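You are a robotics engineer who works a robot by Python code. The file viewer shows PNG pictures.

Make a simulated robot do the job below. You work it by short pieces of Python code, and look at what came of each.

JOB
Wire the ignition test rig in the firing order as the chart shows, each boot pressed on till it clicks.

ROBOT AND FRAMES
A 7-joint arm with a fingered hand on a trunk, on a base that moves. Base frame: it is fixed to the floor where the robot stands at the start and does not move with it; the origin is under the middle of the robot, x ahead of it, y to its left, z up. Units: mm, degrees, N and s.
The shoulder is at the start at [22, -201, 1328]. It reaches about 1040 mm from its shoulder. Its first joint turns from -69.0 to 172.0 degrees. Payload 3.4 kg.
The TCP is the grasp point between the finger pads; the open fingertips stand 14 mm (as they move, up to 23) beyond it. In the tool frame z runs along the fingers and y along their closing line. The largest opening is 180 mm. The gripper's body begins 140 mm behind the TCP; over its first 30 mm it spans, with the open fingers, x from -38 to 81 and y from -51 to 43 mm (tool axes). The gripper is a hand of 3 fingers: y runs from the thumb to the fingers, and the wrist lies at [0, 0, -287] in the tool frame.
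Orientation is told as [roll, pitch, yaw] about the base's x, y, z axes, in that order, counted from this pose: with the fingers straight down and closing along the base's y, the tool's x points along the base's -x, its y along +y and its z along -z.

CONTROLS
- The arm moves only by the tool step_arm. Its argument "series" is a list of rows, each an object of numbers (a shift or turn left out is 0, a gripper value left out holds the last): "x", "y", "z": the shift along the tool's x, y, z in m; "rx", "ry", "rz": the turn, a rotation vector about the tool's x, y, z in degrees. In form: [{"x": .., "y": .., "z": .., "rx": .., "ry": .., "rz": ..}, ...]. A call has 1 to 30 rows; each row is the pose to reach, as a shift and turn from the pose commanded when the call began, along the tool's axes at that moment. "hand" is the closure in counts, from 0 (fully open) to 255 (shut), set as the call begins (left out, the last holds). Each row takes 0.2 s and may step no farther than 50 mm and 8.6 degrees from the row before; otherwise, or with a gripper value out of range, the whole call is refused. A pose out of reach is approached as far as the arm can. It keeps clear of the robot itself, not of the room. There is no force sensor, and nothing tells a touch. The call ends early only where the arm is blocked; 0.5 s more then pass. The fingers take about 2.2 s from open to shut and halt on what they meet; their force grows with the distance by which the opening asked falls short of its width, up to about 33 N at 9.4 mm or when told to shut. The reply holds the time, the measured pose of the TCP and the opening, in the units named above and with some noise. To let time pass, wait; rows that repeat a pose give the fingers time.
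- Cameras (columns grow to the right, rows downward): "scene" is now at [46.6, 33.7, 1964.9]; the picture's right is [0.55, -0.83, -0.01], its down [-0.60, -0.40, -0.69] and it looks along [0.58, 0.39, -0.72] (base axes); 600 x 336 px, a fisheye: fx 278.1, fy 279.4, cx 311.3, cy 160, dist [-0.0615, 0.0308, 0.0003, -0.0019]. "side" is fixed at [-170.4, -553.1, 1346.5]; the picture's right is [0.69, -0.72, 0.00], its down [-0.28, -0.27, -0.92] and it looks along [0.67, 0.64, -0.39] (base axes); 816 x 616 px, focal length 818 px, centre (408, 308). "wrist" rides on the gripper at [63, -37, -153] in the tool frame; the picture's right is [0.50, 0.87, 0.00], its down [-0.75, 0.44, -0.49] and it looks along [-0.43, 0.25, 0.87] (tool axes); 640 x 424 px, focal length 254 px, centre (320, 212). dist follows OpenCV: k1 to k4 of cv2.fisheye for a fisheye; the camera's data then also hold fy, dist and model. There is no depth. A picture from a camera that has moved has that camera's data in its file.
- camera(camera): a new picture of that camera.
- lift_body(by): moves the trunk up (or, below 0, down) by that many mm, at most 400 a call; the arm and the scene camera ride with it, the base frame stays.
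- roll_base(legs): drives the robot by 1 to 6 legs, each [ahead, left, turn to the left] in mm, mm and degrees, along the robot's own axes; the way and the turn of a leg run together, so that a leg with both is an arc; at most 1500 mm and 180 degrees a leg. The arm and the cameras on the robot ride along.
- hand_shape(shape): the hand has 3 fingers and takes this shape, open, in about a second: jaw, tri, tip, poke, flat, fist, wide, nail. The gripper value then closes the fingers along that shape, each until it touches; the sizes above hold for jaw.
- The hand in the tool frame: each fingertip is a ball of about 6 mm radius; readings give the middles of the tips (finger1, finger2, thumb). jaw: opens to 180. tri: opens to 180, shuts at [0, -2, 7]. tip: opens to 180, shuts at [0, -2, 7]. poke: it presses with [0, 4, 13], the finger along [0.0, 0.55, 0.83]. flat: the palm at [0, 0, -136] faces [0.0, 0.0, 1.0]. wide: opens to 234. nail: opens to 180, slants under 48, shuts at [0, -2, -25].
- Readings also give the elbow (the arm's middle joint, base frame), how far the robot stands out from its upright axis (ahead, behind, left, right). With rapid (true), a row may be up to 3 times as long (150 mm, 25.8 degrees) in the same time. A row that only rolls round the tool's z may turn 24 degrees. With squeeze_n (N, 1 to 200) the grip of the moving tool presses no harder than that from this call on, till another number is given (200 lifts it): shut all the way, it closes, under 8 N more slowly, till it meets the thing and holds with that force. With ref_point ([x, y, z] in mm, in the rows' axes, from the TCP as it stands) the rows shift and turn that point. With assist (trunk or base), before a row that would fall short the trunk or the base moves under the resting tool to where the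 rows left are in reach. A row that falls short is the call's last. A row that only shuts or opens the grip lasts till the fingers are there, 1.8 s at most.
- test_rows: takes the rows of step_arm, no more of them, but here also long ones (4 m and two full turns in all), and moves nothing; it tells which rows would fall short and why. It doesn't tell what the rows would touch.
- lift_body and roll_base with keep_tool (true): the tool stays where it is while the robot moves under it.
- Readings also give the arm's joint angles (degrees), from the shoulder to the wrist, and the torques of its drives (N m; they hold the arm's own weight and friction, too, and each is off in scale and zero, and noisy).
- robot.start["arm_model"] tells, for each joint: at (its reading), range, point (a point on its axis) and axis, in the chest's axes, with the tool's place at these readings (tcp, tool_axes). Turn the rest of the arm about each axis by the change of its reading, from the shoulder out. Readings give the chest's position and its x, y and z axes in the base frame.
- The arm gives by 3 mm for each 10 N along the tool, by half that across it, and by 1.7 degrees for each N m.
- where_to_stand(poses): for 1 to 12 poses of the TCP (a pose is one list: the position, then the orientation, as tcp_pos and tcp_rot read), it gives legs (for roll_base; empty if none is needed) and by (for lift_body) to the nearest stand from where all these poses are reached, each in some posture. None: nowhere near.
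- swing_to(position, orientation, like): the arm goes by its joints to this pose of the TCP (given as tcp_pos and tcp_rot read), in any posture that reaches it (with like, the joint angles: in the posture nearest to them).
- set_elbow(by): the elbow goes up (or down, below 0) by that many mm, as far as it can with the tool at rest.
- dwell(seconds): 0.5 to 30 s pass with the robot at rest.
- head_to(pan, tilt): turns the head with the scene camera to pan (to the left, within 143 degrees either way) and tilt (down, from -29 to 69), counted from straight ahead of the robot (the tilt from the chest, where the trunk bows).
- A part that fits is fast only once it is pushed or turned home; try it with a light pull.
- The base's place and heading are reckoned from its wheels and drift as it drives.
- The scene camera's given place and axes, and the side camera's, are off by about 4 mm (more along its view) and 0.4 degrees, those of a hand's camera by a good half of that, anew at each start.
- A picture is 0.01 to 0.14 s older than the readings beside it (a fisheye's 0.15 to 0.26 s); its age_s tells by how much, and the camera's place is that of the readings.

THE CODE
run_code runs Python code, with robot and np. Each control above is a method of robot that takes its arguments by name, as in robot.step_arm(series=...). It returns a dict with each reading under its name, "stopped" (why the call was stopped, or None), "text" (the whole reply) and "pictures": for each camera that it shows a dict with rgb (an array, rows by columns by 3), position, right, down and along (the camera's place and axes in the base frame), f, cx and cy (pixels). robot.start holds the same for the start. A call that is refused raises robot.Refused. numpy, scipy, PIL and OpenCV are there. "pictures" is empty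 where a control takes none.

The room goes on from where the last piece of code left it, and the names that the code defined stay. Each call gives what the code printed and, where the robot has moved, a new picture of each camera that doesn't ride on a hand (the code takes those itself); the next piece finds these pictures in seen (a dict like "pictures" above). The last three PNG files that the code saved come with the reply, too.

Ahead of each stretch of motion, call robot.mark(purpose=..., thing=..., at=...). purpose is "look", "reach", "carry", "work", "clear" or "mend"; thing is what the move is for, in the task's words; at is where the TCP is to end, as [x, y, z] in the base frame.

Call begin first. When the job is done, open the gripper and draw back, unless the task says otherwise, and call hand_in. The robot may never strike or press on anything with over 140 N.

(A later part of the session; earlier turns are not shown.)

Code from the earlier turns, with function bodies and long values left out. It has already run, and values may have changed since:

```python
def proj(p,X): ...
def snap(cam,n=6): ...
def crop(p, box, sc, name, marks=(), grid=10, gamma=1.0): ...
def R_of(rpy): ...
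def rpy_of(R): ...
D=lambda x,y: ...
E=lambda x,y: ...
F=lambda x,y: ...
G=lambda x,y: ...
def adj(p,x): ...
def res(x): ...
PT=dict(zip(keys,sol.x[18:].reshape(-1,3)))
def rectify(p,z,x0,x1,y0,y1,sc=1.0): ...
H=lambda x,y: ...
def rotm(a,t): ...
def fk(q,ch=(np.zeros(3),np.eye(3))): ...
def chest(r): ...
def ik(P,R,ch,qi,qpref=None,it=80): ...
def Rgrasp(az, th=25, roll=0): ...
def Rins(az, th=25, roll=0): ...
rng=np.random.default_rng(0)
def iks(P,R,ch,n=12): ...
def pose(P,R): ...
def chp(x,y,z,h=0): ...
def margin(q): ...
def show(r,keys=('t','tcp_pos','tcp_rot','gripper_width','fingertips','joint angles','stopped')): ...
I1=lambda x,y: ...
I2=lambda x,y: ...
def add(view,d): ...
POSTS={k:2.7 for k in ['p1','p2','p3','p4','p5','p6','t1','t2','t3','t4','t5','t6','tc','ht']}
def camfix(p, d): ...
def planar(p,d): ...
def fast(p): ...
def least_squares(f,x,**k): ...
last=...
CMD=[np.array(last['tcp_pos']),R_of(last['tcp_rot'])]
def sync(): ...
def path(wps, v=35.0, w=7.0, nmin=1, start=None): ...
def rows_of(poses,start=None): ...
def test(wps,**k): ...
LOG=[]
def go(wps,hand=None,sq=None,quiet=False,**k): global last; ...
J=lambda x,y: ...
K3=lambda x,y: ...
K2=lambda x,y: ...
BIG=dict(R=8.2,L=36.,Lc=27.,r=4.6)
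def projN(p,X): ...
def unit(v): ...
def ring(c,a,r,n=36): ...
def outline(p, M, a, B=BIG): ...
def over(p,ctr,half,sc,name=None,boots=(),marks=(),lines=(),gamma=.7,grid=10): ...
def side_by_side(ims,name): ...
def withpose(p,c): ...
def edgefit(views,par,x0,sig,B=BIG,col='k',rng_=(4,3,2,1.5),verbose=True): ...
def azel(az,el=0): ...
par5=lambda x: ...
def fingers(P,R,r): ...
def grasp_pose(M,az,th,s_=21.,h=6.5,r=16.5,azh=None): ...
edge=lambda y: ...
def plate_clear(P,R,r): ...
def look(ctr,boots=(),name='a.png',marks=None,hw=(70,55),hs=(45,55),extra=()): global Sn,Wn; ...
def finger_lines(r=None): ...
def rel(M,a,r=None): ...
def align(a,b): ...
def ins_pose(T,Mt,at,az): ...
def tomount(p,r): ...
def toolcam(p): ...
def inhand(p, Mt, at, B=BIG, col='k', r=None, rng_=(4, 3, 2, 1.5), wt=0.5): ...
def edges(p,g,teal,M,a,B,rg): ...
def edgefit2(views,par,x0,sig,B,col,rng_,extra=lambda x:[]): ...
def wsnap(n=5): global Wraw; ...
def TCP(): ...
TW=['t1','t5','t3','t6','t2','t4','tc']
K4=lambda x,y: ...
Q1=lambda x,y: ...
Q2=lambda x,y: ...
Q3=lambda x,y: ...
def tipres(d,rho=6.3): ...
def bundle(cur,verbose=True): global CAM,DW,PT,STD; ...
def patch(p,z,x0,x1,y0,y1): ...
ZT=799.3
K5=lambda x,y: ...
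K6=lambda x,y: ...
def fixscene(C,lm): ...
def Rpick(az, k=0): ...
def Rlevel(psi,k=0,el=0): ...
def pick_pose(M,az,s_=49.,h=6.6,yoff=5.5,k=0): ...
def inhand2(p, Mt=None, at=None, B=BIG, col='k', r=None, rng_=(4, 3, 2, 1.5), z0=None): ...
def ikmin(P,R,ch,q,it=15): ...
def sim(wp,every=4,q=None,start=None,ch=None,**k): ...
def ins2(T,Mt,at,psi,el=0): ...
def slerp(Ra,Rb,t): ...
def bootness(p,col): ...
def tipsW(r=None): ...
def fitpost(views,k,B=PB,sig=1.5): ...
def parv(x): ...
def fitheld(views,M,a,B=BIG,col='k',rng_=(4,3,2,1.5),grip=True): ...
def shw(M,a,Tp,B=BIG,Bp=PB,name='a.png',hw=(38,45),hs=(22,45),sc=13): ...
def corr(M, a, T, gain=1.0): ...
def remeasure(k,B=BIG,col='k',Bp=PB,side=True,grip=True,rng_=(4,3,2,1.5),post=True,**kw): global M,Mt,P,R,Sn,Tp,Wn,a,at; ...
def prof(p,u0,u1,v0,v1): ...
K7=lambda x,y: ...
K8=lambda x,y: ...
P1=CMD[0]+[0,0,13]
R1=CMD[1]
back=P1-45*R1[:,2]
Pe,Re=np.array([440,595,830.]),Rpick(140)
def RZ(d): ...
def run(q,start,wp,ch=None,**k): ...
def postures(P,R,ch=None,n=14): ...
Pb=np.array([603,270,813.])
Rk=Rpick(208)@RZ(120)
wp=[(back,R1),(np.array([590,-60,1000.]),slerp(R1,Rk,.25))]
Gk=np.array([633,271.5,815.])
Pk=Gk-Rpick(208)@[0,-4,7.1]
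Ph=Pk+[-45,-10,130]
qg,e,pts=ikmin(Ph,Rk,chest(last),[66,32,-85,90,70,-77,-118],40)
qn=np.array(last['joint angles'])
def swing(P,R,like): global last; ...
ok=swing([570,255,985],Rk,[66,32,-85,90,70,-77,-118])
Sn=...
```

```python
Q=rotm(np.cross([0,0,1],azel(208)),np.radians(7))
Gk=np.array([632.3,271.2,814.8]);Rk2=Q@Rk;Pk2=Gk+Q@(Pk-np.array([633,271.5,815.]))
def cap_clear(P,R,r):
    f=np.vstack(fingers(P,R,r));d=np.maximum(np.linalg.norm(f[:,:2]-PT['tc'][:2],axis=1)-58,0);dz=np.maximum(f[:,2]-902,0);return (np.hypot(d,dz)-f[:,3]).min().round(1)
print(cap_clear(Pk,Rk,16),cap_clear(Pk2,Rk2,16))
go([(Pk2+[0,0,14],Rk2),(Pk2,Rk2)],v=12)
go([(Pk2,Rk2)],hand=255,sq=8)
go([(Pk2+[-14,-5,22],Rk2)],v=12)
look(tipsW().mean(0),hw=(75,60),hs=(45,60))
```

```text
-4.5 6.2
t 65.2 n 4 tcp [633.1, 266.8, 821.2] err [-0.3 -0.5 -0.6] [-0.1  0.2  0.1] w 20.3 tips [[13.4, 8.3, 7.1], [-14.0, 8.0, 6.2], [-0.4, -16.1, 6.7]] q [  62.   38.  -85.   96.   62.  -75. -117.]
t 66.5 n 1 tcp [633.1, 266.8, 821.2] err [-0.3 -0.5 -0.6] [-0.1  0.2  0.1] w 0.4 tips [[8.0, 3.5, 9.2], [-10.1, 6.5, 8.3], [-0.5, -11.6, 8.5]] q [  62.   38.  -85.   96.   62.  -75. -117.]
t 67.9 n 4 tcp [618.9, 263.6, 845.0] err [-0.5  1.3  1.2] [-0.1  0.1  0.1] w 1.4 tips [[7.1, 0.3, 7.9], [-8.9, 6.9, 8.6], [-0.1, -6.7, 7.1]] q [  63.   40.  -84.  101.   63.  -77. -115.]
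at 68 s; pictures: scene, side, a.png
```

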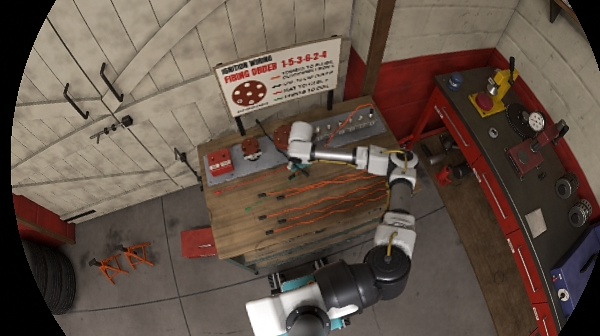

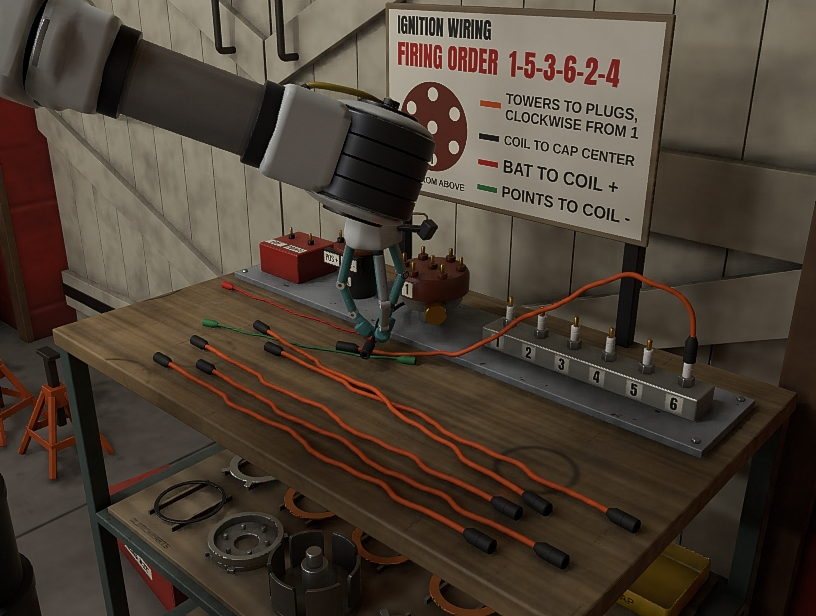

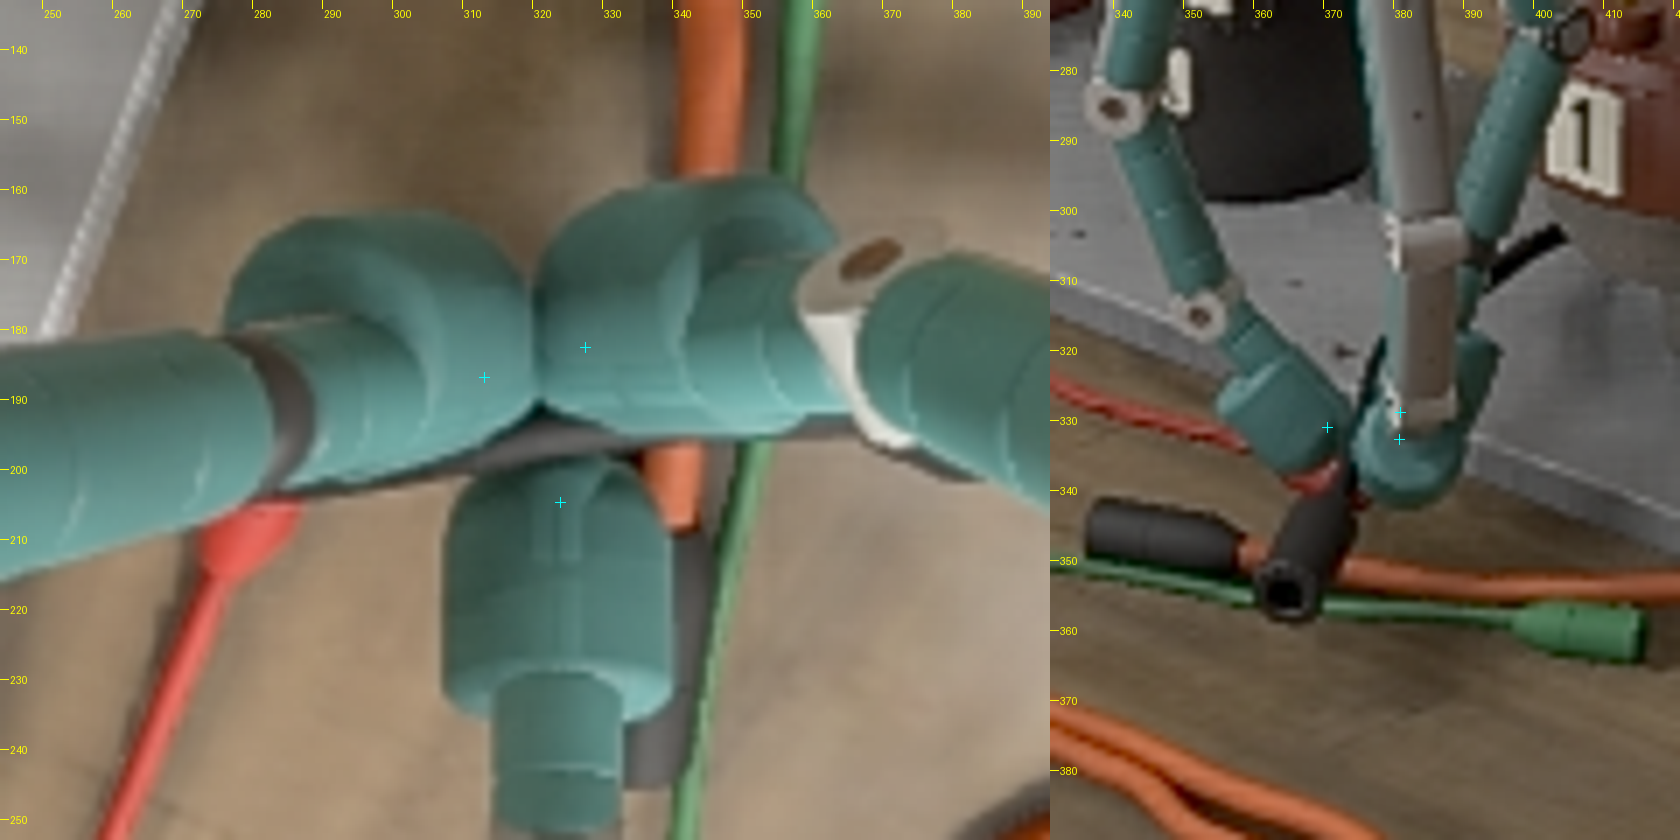

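```python
Pe,Re=np.array([445,590,850.]),Rpick(142)@RZ(120)
wp=[(np.array([545,280,890.]),Rpick(195)@RZ(120)),(np.array([480,420,915.]),Rpick(165)@RZ(120)),(Pe+[5,-25,25],Re),(Pe,Re)]
sim(wp,every=0)
robot.mark(purpose='mend',thing='black coil lead, laid aside on the bench',at=[445,590,815])
go(wp,v=25)
Sn=withpose(snap('side',4),CAM['S']);Wn=wsnap()
crop(Sn,(130,220,470,380),4.5,'a.png',gamma=.7)
crop(Wn,(0,0,640,424),2,'b.png',gamma=.8,grid=20)
```

```text
end [ 57.   2. -87.  99.  57. -96. -18.] n 14 max step 11 err 0.0 wrist [ 445.  590. 1137.] elbow [ 377.  229. 1115.]
t 72.9 n 19 tcp [446.6, 591.3, 849.2] err [ 1.6  1.3 -0.8] [0.1 0.2 0.1] w 0.0 tips [[3.6, 4.6, 6.5], [-14.8, -7.6, 8.4], [-0.4, -2.6, 5.8]] q [ 57.   2. -87.  98.  57. -96. -18.]
at 73 s; pictures: scene, side, a.png, b.png
```

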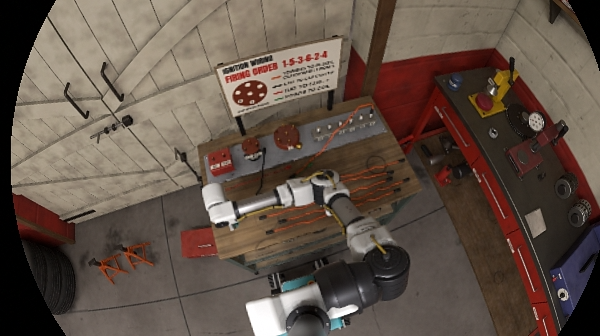

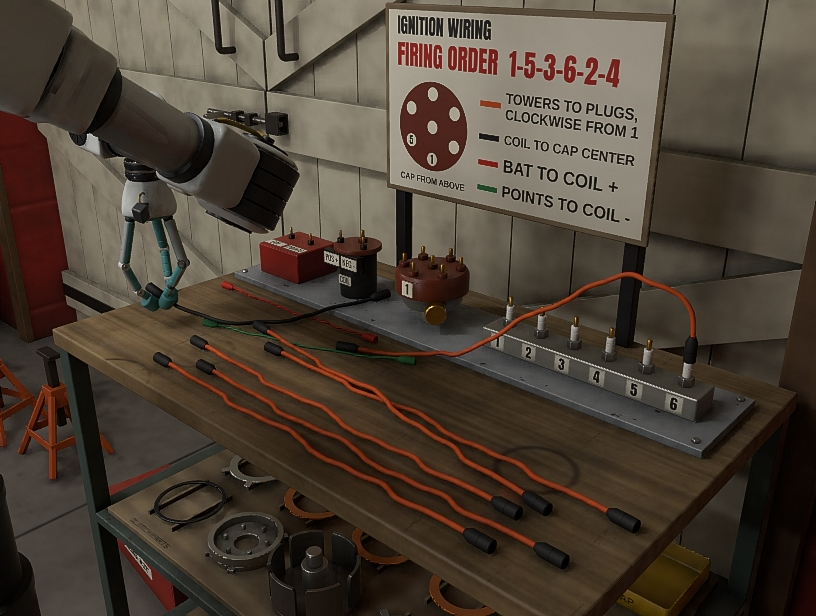

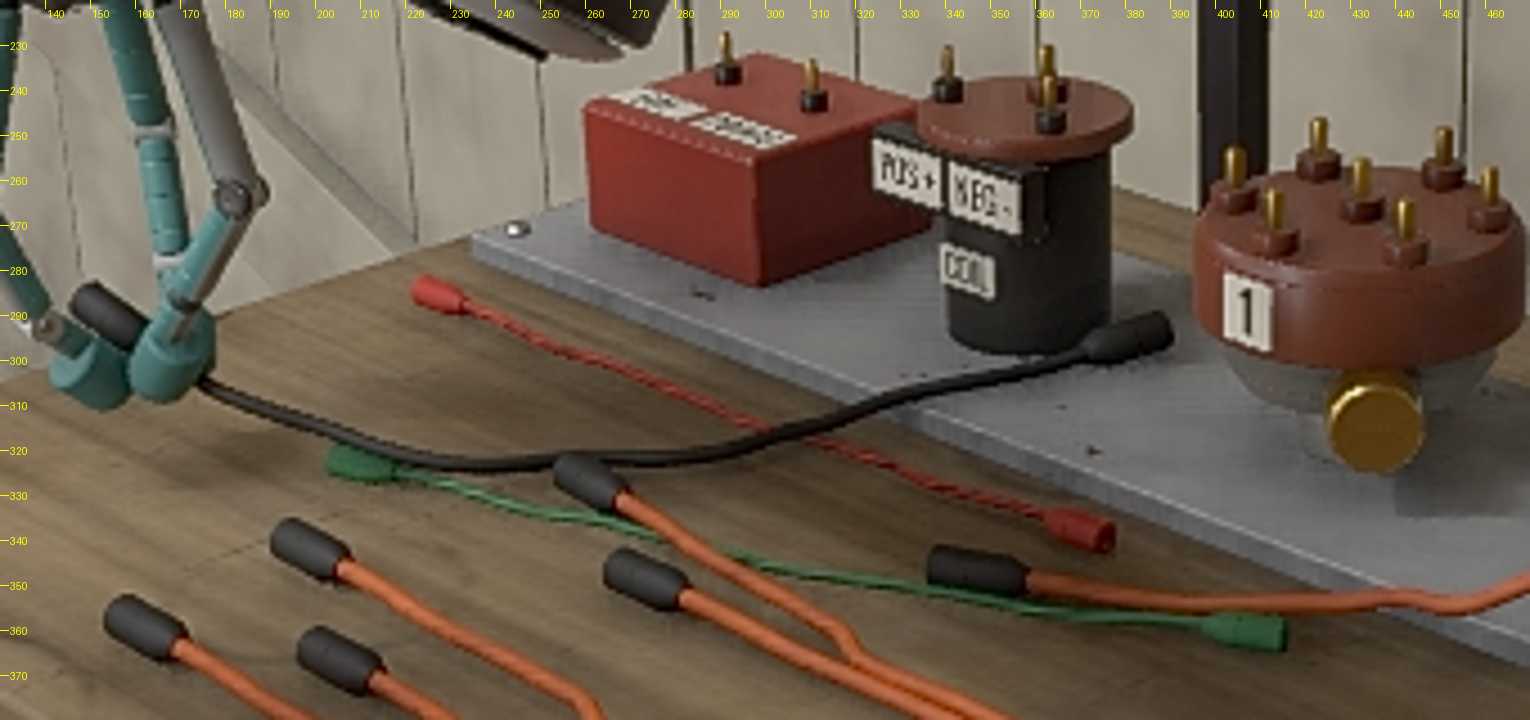

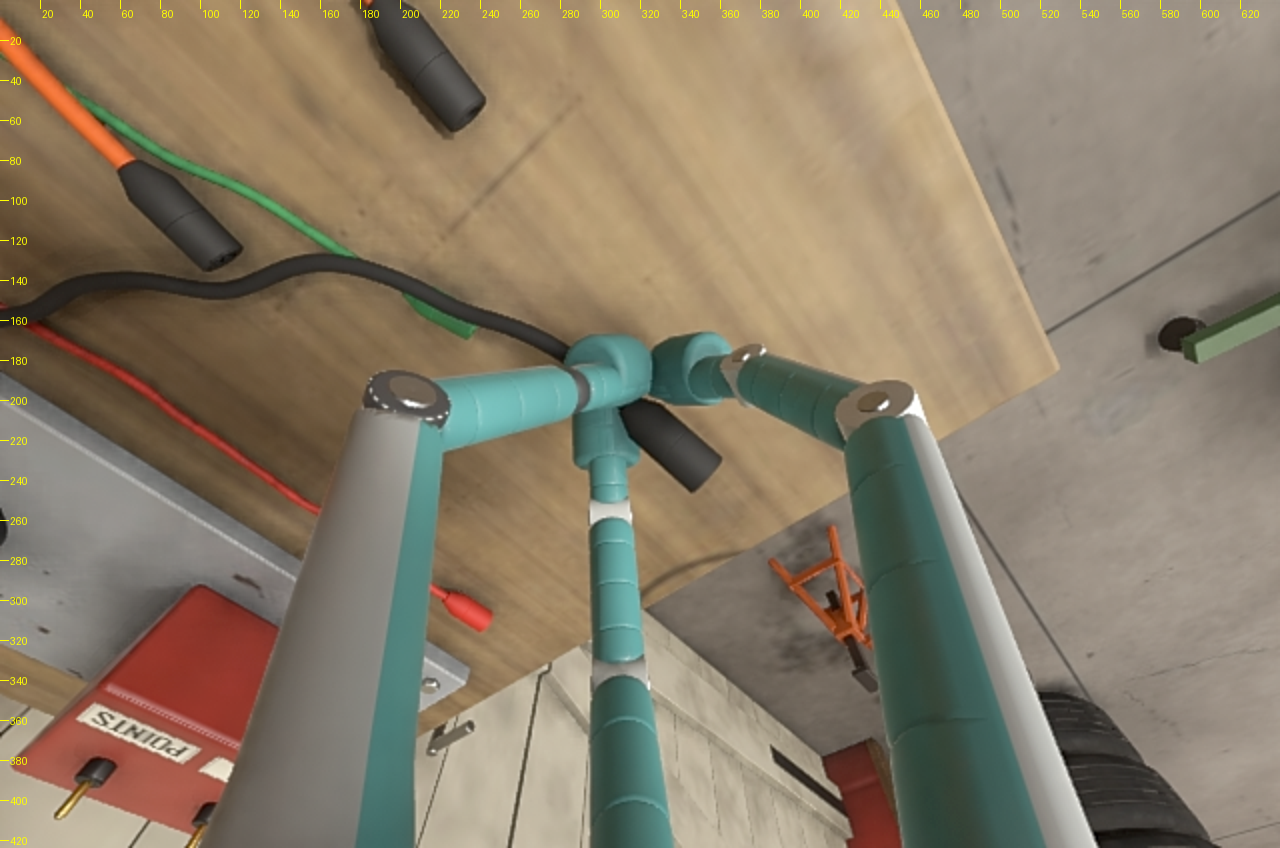

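```python
Pe,Re=np.array([378,648,818.]),Rpick(145)@RZ(120)
wp=[(Pe+[12,-10,14],Re),(Pe,Re)];sim(wp,every=0)
go(wp,v=20)
go([(Pe,Re)],hand=205)
Sn=withpose(snap('side',4),CAM['S'])
crop(Sn,(90,220,470,380),4,'a.png',gamma=.7)
x=edgefit2([Sn],par5,np.r_[582,315,807.5,112,0],[5,5,.5,10,1],BIG,'k',(3,2,1.5));print(x);Mb,ab=par5(x)
over(Sn,Mb-20*ab,(45,25),12,'b.png',boots=[(Mb,ab,BIG)])
Pb,Rb=pick_pose(Mb,x[3])
for psi in (-25,-10,0):
  for q3 in (-90,-105):
    q,e,_=ikmin(Pb,Rb,chest(last),[68,36,q3,94,70,-77,-140],30);Ri=Rlevel(psi,0,10)
    o=run(q,(Pb,Rb),[(Pb+[0,0,50],Rb),(np.array([690,280,985.]),slerp(Rb,Ri,.6)),(PT['t6']+[0,0,50],Ri)]);print(psi,q.round(),o[0].round(),round(o[1]),round(o[3],1))
```

```text
end [ 53.  -5. -92.  96.  53. -95. -14.] n 4 max step 3 err 0.0 wrist [ 378.  648. 1105.] elbow [ 355.  282. 1095.]
t 74.6 n 6 tcp [377.7, 647.6, 817.9] err [-0.3 -0.4 -0.1] [ 0.   0.2 -0.1] w 0.0 tips [[3.6, 4.6, 6.5], [-14.8, -7.6, 8.4], [-0.4, -2.6, 5.8]] q [ 53.  -6. -92.  95.  53. -95. -14.]
t 75.7 n 1 tcp [377.6, 647.6, 817.9] err [-0.4 -0.4 -0.1] [ 0.1  0.3 -0.1] w 35.8 tips [[21.4, 12.7, 6.8], [-21.4, 11.5, 7.7], [0.3, -23.7, 6.7]] q [ 52.  -6. -92.  95.  53. -95. -14.]
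edges [43] [582.  315.  807.5 112.    0. ]
-25 [  66.   37.  -91.   97.   68.  -76. -139.] [  78.   17. -130.   82.    4.  -89. -135.] 17 0.0
-25 [  71.   37.  -99.   97.   72.  -72. -138.] [  81.   15. -136.   83.    8.  -88. -131.] 11 0.0
-10 [  66.   37.  -91.   97.   68.  -76. -139.] [  76.   28. -127.   87.  -14.  -76. -137.] 19 0.0
-10 [  71.   37.  -99.   97.   72.  -72. -138.] [  80.   26. -133.   88.  -11.  -76. -133.] 14 0.0
0 [  66.   37.  -91.   97.   68.  -76. -139.] [  73.   35. -123.   87.  -27.  -63. -138.] 17 0.0
0 [  71.   37.  -99.   97.   72.  -72. -138.] [  78.   33. -129.   88.  -25.  -65. -133.] 17 0.0
at 76 s; pictures: scene, side, a.png, b.png
```

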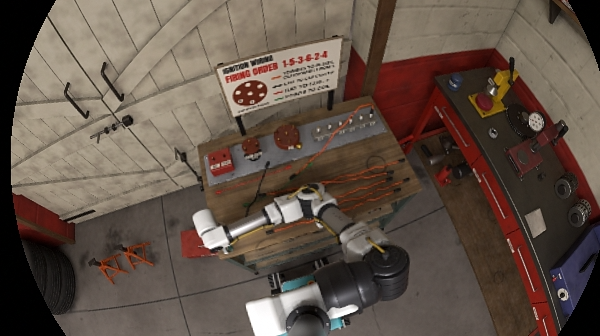

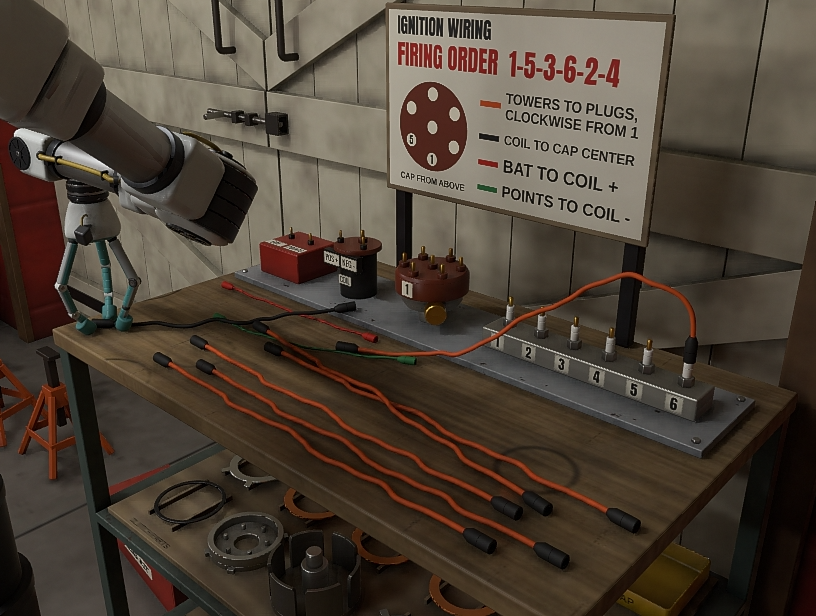

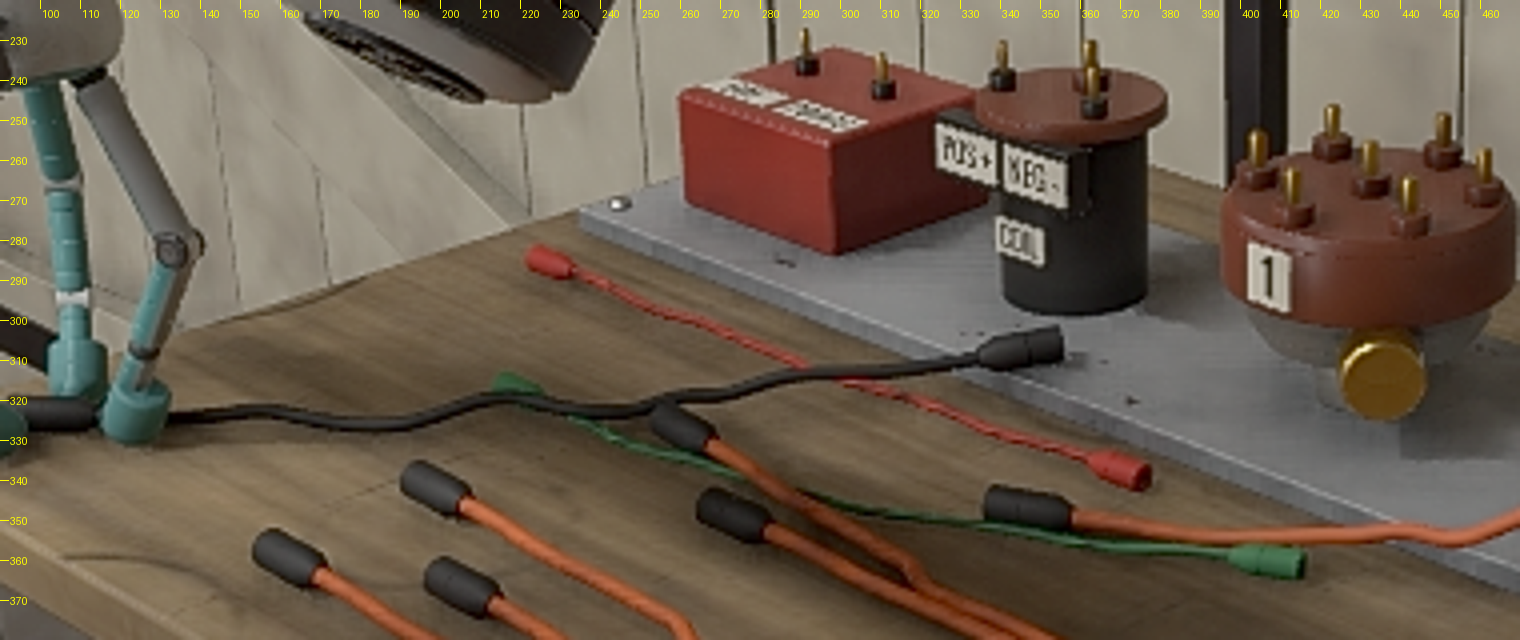

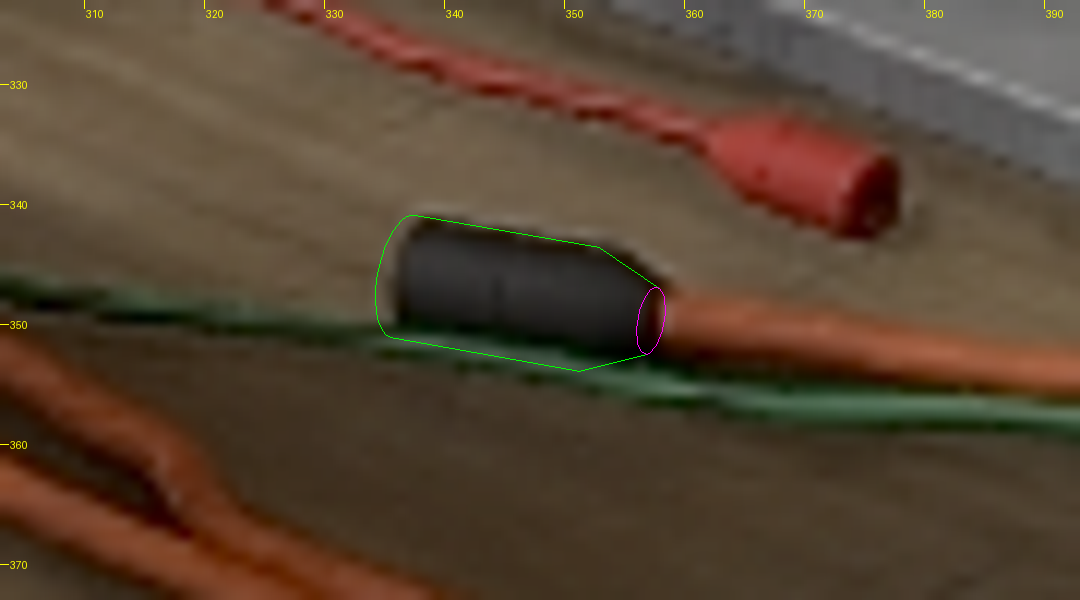

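```python
def edgefit2(views,par,x0,sig,B,col,rng_,extra=lambda x:[]):
    x0=np.array(x0,float);sig=np.array(sig,float);z=np.zeros(len(x0));G_=[bootness(p,col) for p in views]
    for rg in rng_:
        M,a=par(x0+z*sig);tg=[(p,*edges(p,g,t,M,a,B,rg)) for p,(g,t) in zip(views,G_)]
        def parts(z):
            x=x0+z*sig;M,a=par(x)
            return np.r_[z,np.array(extra(x),float)],np.concatenate([((outline(p,M,a,B)@n.T).max(0)-(e*n).sum(1))/.6 for p,e,n in tg if len(e)]+[np.zeros(0)])
        for it in range(6):
            r1,r2=parts(z);w=np.r_[np.ones(len(r1)),.6/np.sqrt(1+r2**2)];r=np.r_[r1,r2]
            J=np.array([(np.concatenate(parts(z+e))-r)/.02 for e in np.eye(len(z))*.02]).T
            z=z-np.linalg.lstsq(J*w[:,None],r*w,rcond=None)[0]
    print('edges',[len(t[1]) for t in tg],'res',np.median(np.abs(r2)*.6).round(2) if len(r2) else None,end=' ');return x0+z*sig
x=edgefit2([Sn],par5,np.r_[582,315,807.5,112,0],[5,5,.5,10,1],BIG,'k',(3,2,1.5));print(x);Mb,ab=par5(x)
Pb,Rb=pick_pose(Mb,x[3])
robot.mark(purpose='reach',thing='orange lead of plug 6, cap end',at=Pb.tolist())
wp=[(Pe+[3,-3,45],Re),(np.array([490,460,900.]),slerp(Re,Rb,.5)),(Pb+[-6,15,65],Rb),(Pb+[0,0,32],Rb)];sim(wp,every=0)
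go(wp,hand=218,v=40,w=7.5)
Wn=wsnap();Sn=withpose(snap('side',4),CAM['S'])
x=edgefit2([Wn,Sn],par5,x,[4,4,1,8,4],BIG,'k',(3,2,1.5));print(x);M,a=par5(x)
look(M-45*a,[(M,a,BIG)],hw=(70,65),hs=(45,65),marks=tipsW()-[0,0,32])
rectify(Wn,802,560,660,200,340,7).save('b.png')
```

```text
edges [50] res 0.73 [584.1 313.7 807.5 108.3   0. ]
 end [  67.   39.  -89.  100.   70.  -80. -135.] n 17 max step 11 err 0.0 wrist [ 594.  265. 1132.] elbow [ 351.   -0. 1207.]
t 79.4 n 16 tcp [596.5, 265.5, 846.5] err [2.2 0.1 1.5] [ 0.3 -0.1 -0. ] w 26.4 tips [[16.4, 10.1, 7.2], [-17.4, 10.3, 7.0], [-0.3, -20.0, 7.1]] q [  67.   38.  -88.  100.   70.  -81. -134.]
edges [74, 37] res 0.42 [583.6 313.2 807.8 108.8   0.6]
at 79 s; pictures: scene, side, a.png, b.png
```

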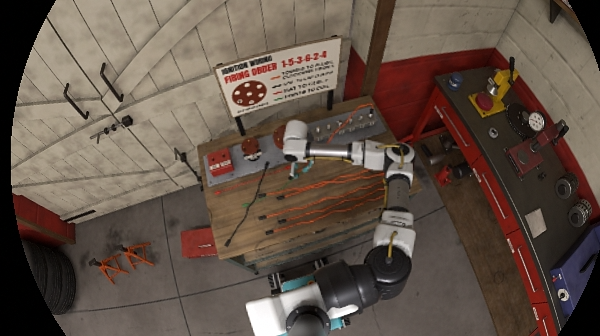

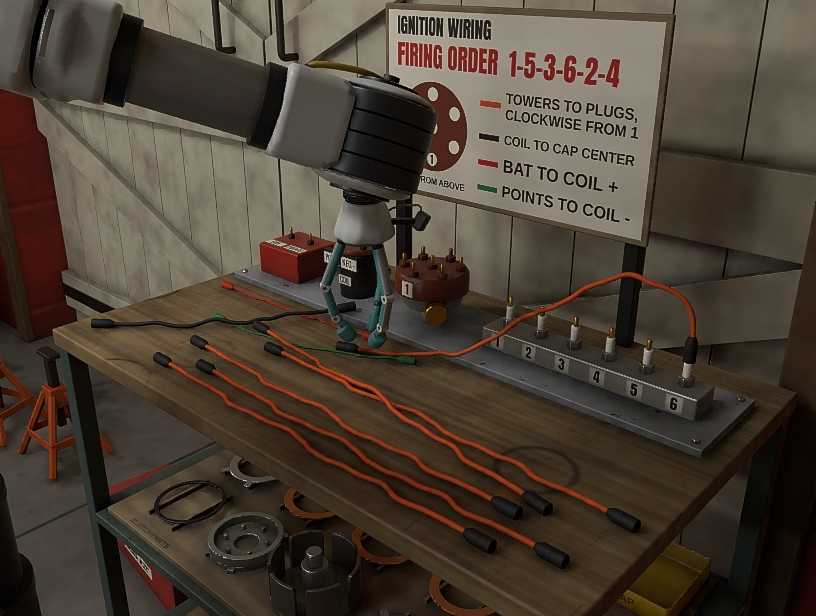

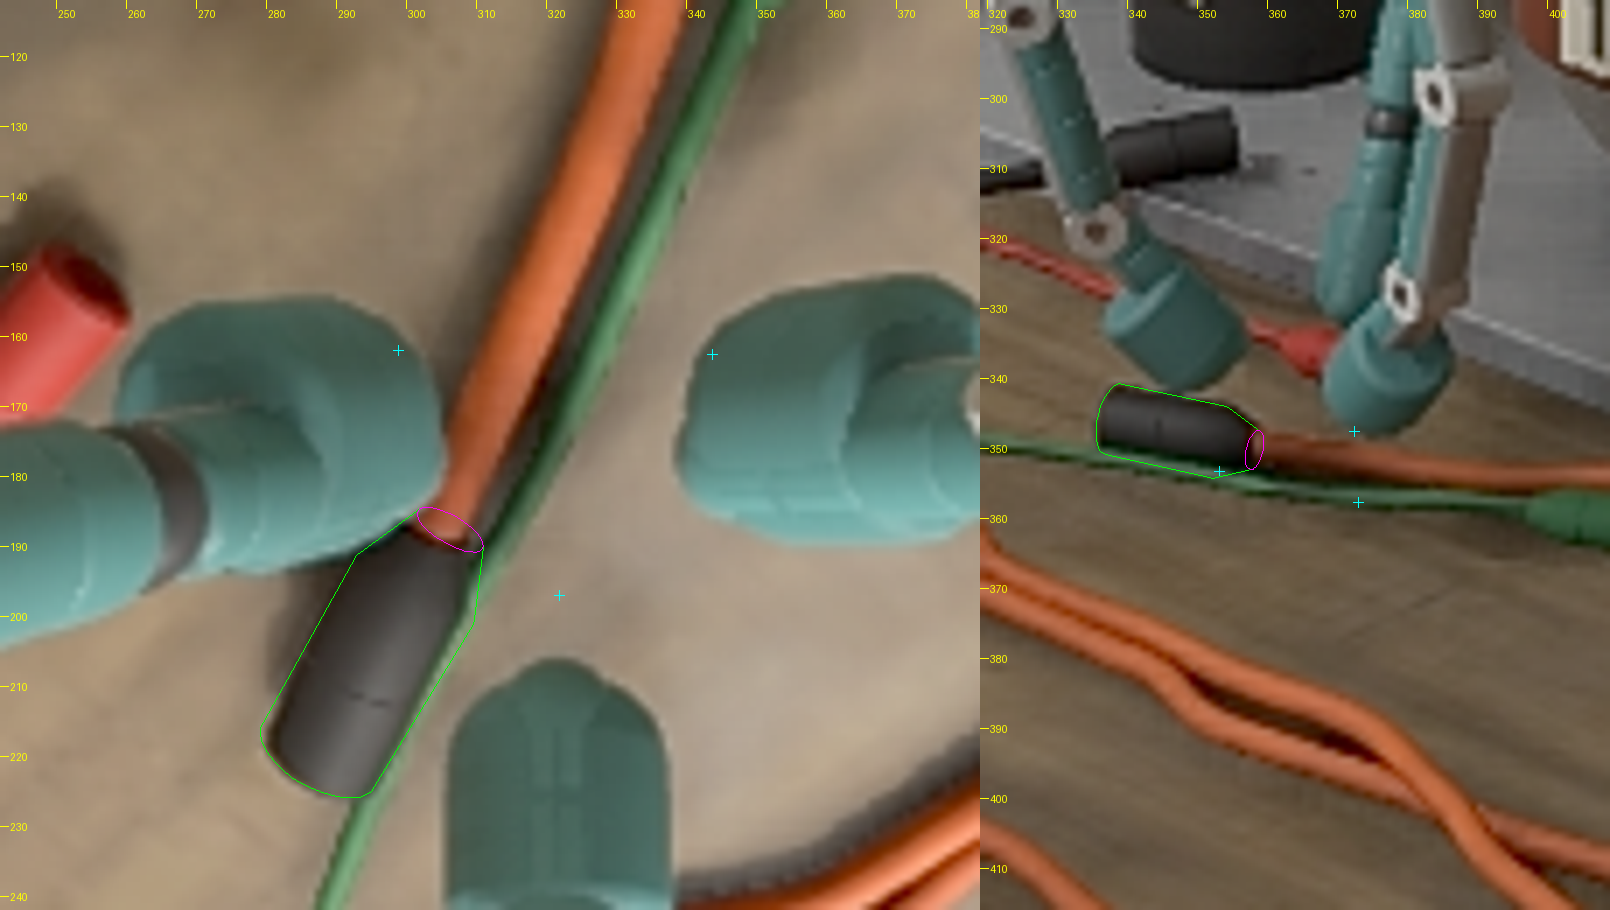

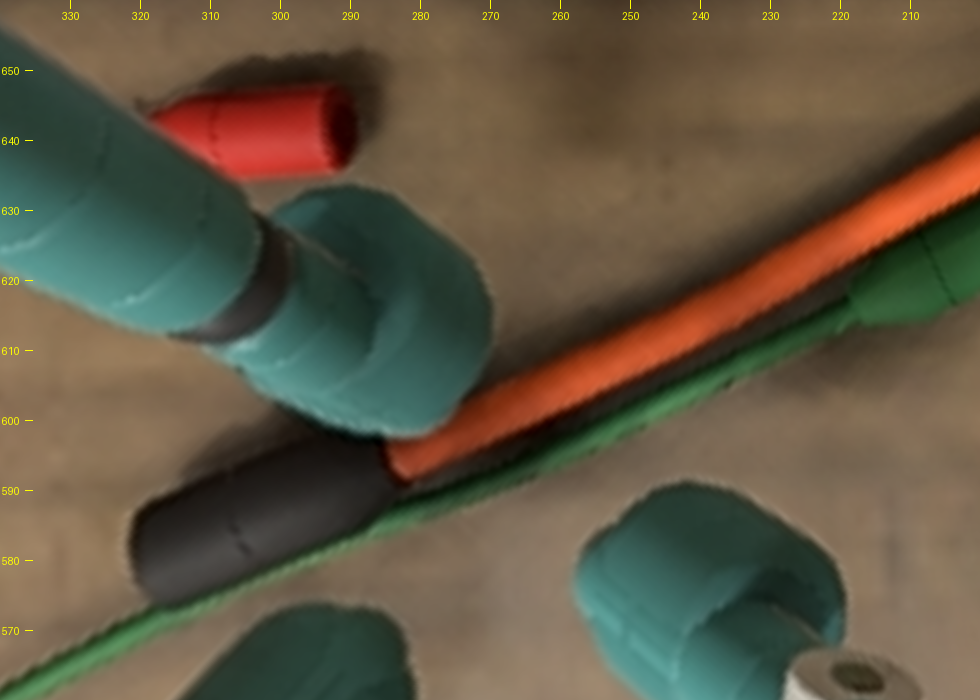

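```python
Pb,Rb=pick_pose(M,x[3]+1,s_=48,h=8.0,yoff=4.5)
off=TCP()[0]-CMD[0];print('off',off)
Pb=Pb-off*[.6,.6,.6]
go([(Pb,Rb)],v=15)
go([(Pb,Rb)],hand=255,sq=8)
robot.mark(purpose='carry',thing='orange lead of plug 6 to cap tower 6',at=(PT['t6']+[0,0,36]).tolist())
go([(Pb+[0,-5,45],Rb)],v=18)
Wn=wsnap();Mt,at=inhand2(Wn);P,R=TCP();M,a=P+R@Mt,R@at;look(M-25*a,[(M,a,BIG)],hs=(45,55))
```

```text
off [ 1.4 -2.8  2.7]
t 80.5 n 4 tcp [595.9, 266.7, 814.2] err [ 1.1 -1.6  1.4] [ 0.3  0.2 -0.2] w 26.7 tips [[16.4, 10.1, 7.2], [-17.4, 10.3, 7.0], [-0.3, -20.0, 7.1]] q [  65.   37.  -90.   97.   68.  -78. -137.]
t 81.7 n 1 tcp [596.6, 267.5, 817.0] err [ 1.8 -0.8  4.2] [ 0.2 -0.   0. ] w 3.0 tips [[11.1, 6.9, 9.6], [-11.1, 6.8, 8.9], [0.1, -10.0, 8.8]] q [  65.   37.  -90.   97.   68.  -78. -137.]
t 83.3 n 4 tcp [593.6, 263.0, 858.7] err [-1.2 -0.3  0.9] [0.2 0.1 0. ] w 4.6 tips [[9.4, 6.1, 8.0], [-10.8, 6.4, 7.9], [-0.1, -8.5, 7.7]] q [  68.   39.  -88.  101.   71.  -81. -136.]
edges [78] res 0.34 in hand: mouth [-47.9   0.4   7.1] axis [-100.     1.5    1.1] at grip [ 0.  -0.3  6.5]
at 84 s; pictures: scene, side, a.png
```

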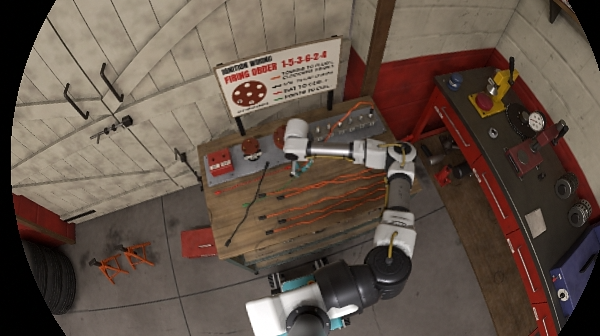

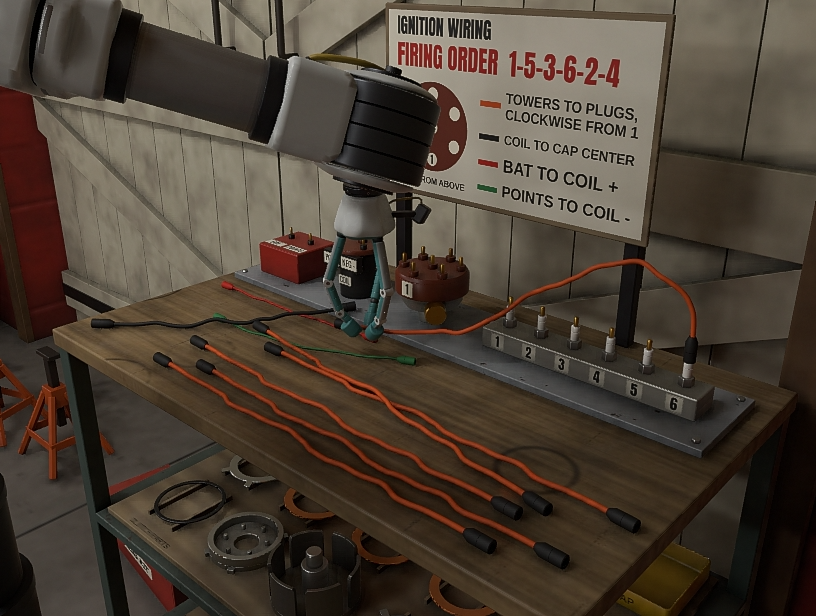

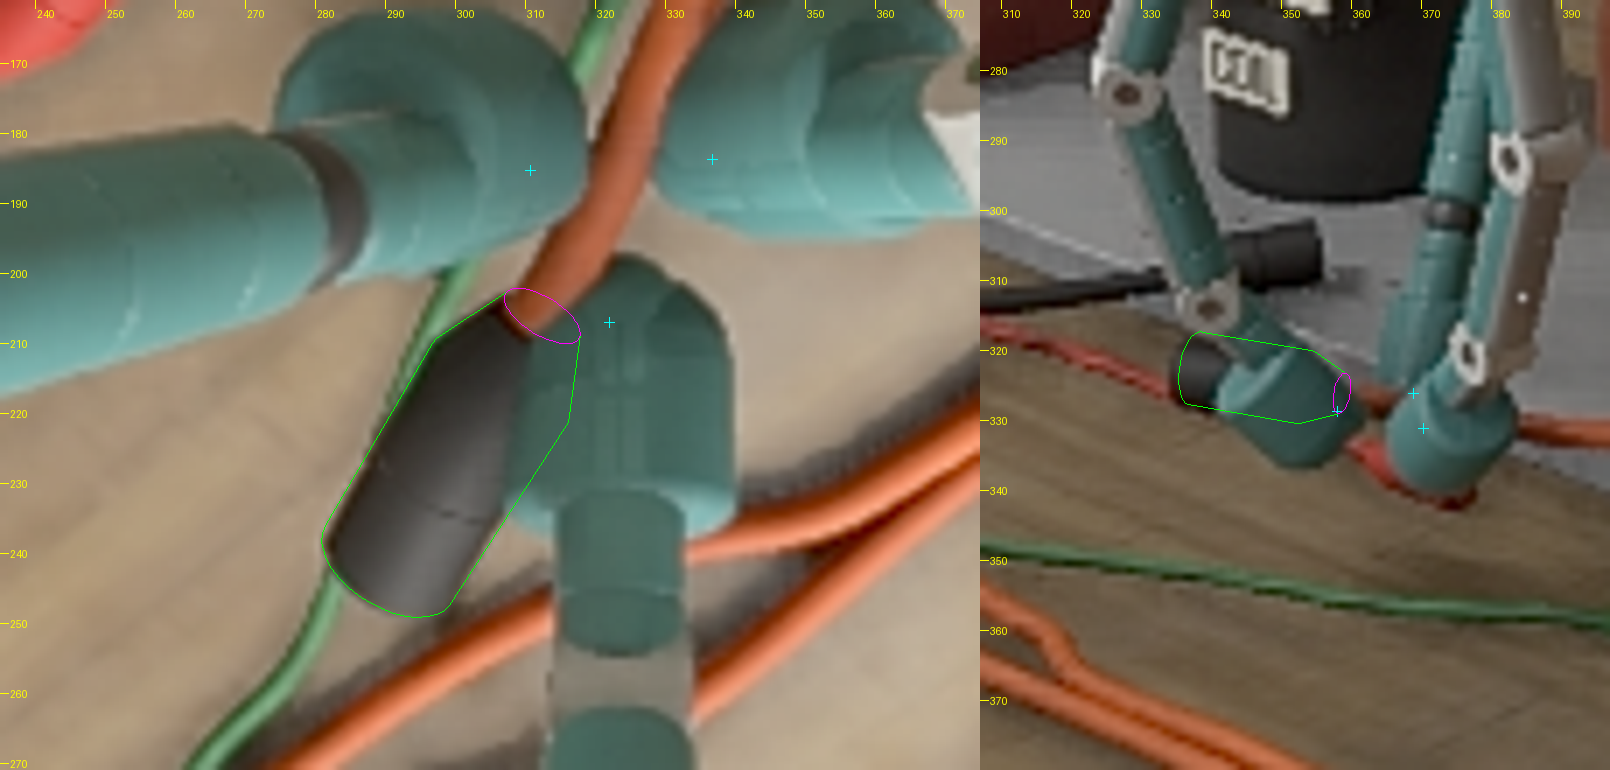

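```python
DONE={'p6'}
def handpts(P,R,r=10):
    f=np.vstack(fingers(P,R,r));ex=[np.r_[P+R@np.array(c[:3]),c[3]] for c in [(0,0,-155,50),(0,0,-200,42),(0,0,-287,62),(63,-37,-165,22)]]
    return np.vstack([f,ex])
def clear(P,R,skip=(),r=10,det=False):
    f=handpts(P,R,r);out={}
    def cyl(c,rad,top): return (np.hypot(np.maximum(np.linalg.norm(f[:,:2]-c[:2],axis=1)-rad,0),np.maximum(f[:,2]-top,0))-f[:,3]).min()
    def box(lo,hi): return (np.linalg.norm(np.maximum(np.maximum(lo-f[:,:3],f[:,:3]-hi),0),axis=1)-f[:,3]).min()
    for k in POSTS:
        if k in skip: continue
        sm=POSTS[k]<2;z=PT[k][2]
        out[k]=cyl(PT[k],6.5 if sm else 8,z+(14 if sm else 19)) if k in DONE else min(cyl(PT[k],2 if sm else 3,z),cyl(PT[k],5 if sm else 8,z-13))
    out['cap']=cyl(PT['tc'],58,901.5);out['coil']=cyl(np.array([746,444.5]),41,906.5)
    out['box']=box(np.array([698,548,800]),np.array([800,662,873]));out['blk']=box(np.array([731,-190,800]),np.array([797,148,844]))
    out['chart']=box(np.array([860,-25,972]),np.array([890,480,1290]));out['table']=box(np.array([300,-270,700]),np.array([920,705,ZT]));out['plate']=box(np.array([668,-226,700]),np.array([850,690,811.6]))
    o=sorted(out.items(),key=lambda a:a[1]);return [(k,round(float(v),1)) for k,v in o[:3]]
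def ins3(T,Mt,at,psi,tilt=0):
    # tilt: the hand is pitched nose-down by this much beyond the upright-boot pose
    P,R=ins2(T,Mt,at,psi);R=rotm(np.cross([0,0,1],azel(psi)),np.radians(tilt))@R;return np.array(T)-R@Mt,R
for psi in (-45,-38,-30,-8):
    for tl in (0,5,9):
        Pi,Ri=ins3(PT['t6']+[0,0,-17],Mt,at,psi,tl);print(psi,tl,clear(Pi,Ri,['t6']))
Pi,Ri=ins3(PT['t6']+[0,0,12],Mt,at,-38,7)
wp=[(np.array([660,270,965.]),slerp(Rb,Ri,.55)),(Pi+[-25,10,22],Ri),(Pi,Ri)];sim(wp,every=3,v=30)
print([clear(*p)[0] for p in path(wp,v=30)])
```

```text
-45 0 [('t5', -9.5), ('cap', -7.8), ('tc', 4.0)]
-45 5 [('t5', -7.5), ('cap', -0.7), ('tc', 4.5)]
-45 9 [('t5', -6.2), ('tc', 4.2), ('cap', 5.0)]
-38 0 [('cap', -7.8), ('t5', -2.4), ('tc', -0.3)]
-38 5 [('t5', -1.7), ('tc', -0.8), ('cap', -0.7)]
-38 9 [('tc', -1.0), ('t5', 1.2), ('cap', 5.0)]
-30 0 [('cap', -7.8), ('tc', -6.7), ('t1', 2.5)]
-30 5 [('tc', -7.0), ('cap', -0.7), ('t1', 2.6)]
-30 9 [('tc', -5.7), ('t1', 4.6), ('cap', 5.0)]
-8 0 [('cap', -7.8), ('t1', -5.4), ('tc', 0.9)]
-8 5 [('t1', -2.7), ('cap', -0.7), ('tc', 3.5)]
-8 9 [('t1', -0.5), ('tc', 3.5), ('cap', 5.0)]
    [597. 263. 867.] [  69.   39.  -90.  103.   68.  -83. -134.] wrist [ 587.  276. 1154.] elbow [ 356.   -4. 1216.]
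    [619. 265. 922.] [  75.   34.  -96.  109.   56.  -94. -128.] wrist [ 551.  348. 1188.] elbow [ 382.   25. 1237.]
    [652. 269. 958.] [  78.   27. -104.  108.   43. -103. -127.] wrist [ 524.  406. 1177.] elbow [ 405.   67. 1248.]
    [687. 274. 980.] [  80.   20. -115.  102.   31. -108. -128.] wrist [ 508.  444. 1127.] elbow [ 420.  111. 1249.]
    [ 743.  284. 1000.] [  80.   12. -127.   88.   21. -107. -131.] wrist [ 526.  462. 1062.] elbow [ 430.  161. 1244.]
    [802. 277. 982.] [  78.    7. -132.   72.   18.  -97. -132.] wrist [ 578.  452. 1020.] elbow [ 427.  191. 1225.]
 end [  78.    7. -132.   72.   18.  -97. -132.] n 16 max step 7 err 0.0 wrist [ 578.  452. 1020.] elbow [ 427.  191. 1225.]
[('cap', 53.5), ('cap', 58.2), ('cap', 59.9), ('cap', 61.3), ('t1', 58.8), ('t1', 53.9), ('t1', 49.3), ('t1', 47.3), ('t1', 47.5), ('t1', 46.3), ('t1', 47.8), ('t1', 48.0), ('t1', 45.8), ('t5', 43.9), ('t5', 25.8), ('t5', 14.8)]
at 84 s; pictures: none, as the robot has not moved
```

```python
Pi,Ri=ins3(PT['t6']+[0,0,12],Mt,at,-39,10)
wp=[(np.array([660,270,965.]),slerp(Rb,Ri,.55)),(Pi+[-25,10,20],Ri),(Pi,Ri)]
go(wp,v=30,w=7)
Wn=wsnap();Sn=withpose(snap('side',6),CAM['S']);P,R=TCP();M,a=P+R@Mt,R@at
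look(M,[(M,a,BIG)],extra=[PT[k] for k in TW],hw=(70,70),hs=(45,70))
```

```text
t 87.3 n 15 tcp [806.7, 274.7, 981.1] err [ 2.4 -0.2 -0.6] [0.  0.2 0.2] w 3.9 tips [[9.5, 8.2, 8.0], [-9.5, 5.9, 7.8], [-0.1, -8.5, 7.7]] q [  78.    7. -129.   72.   20.  -96. -134.]
at 91 s; pictures: scene, side, a.png
```

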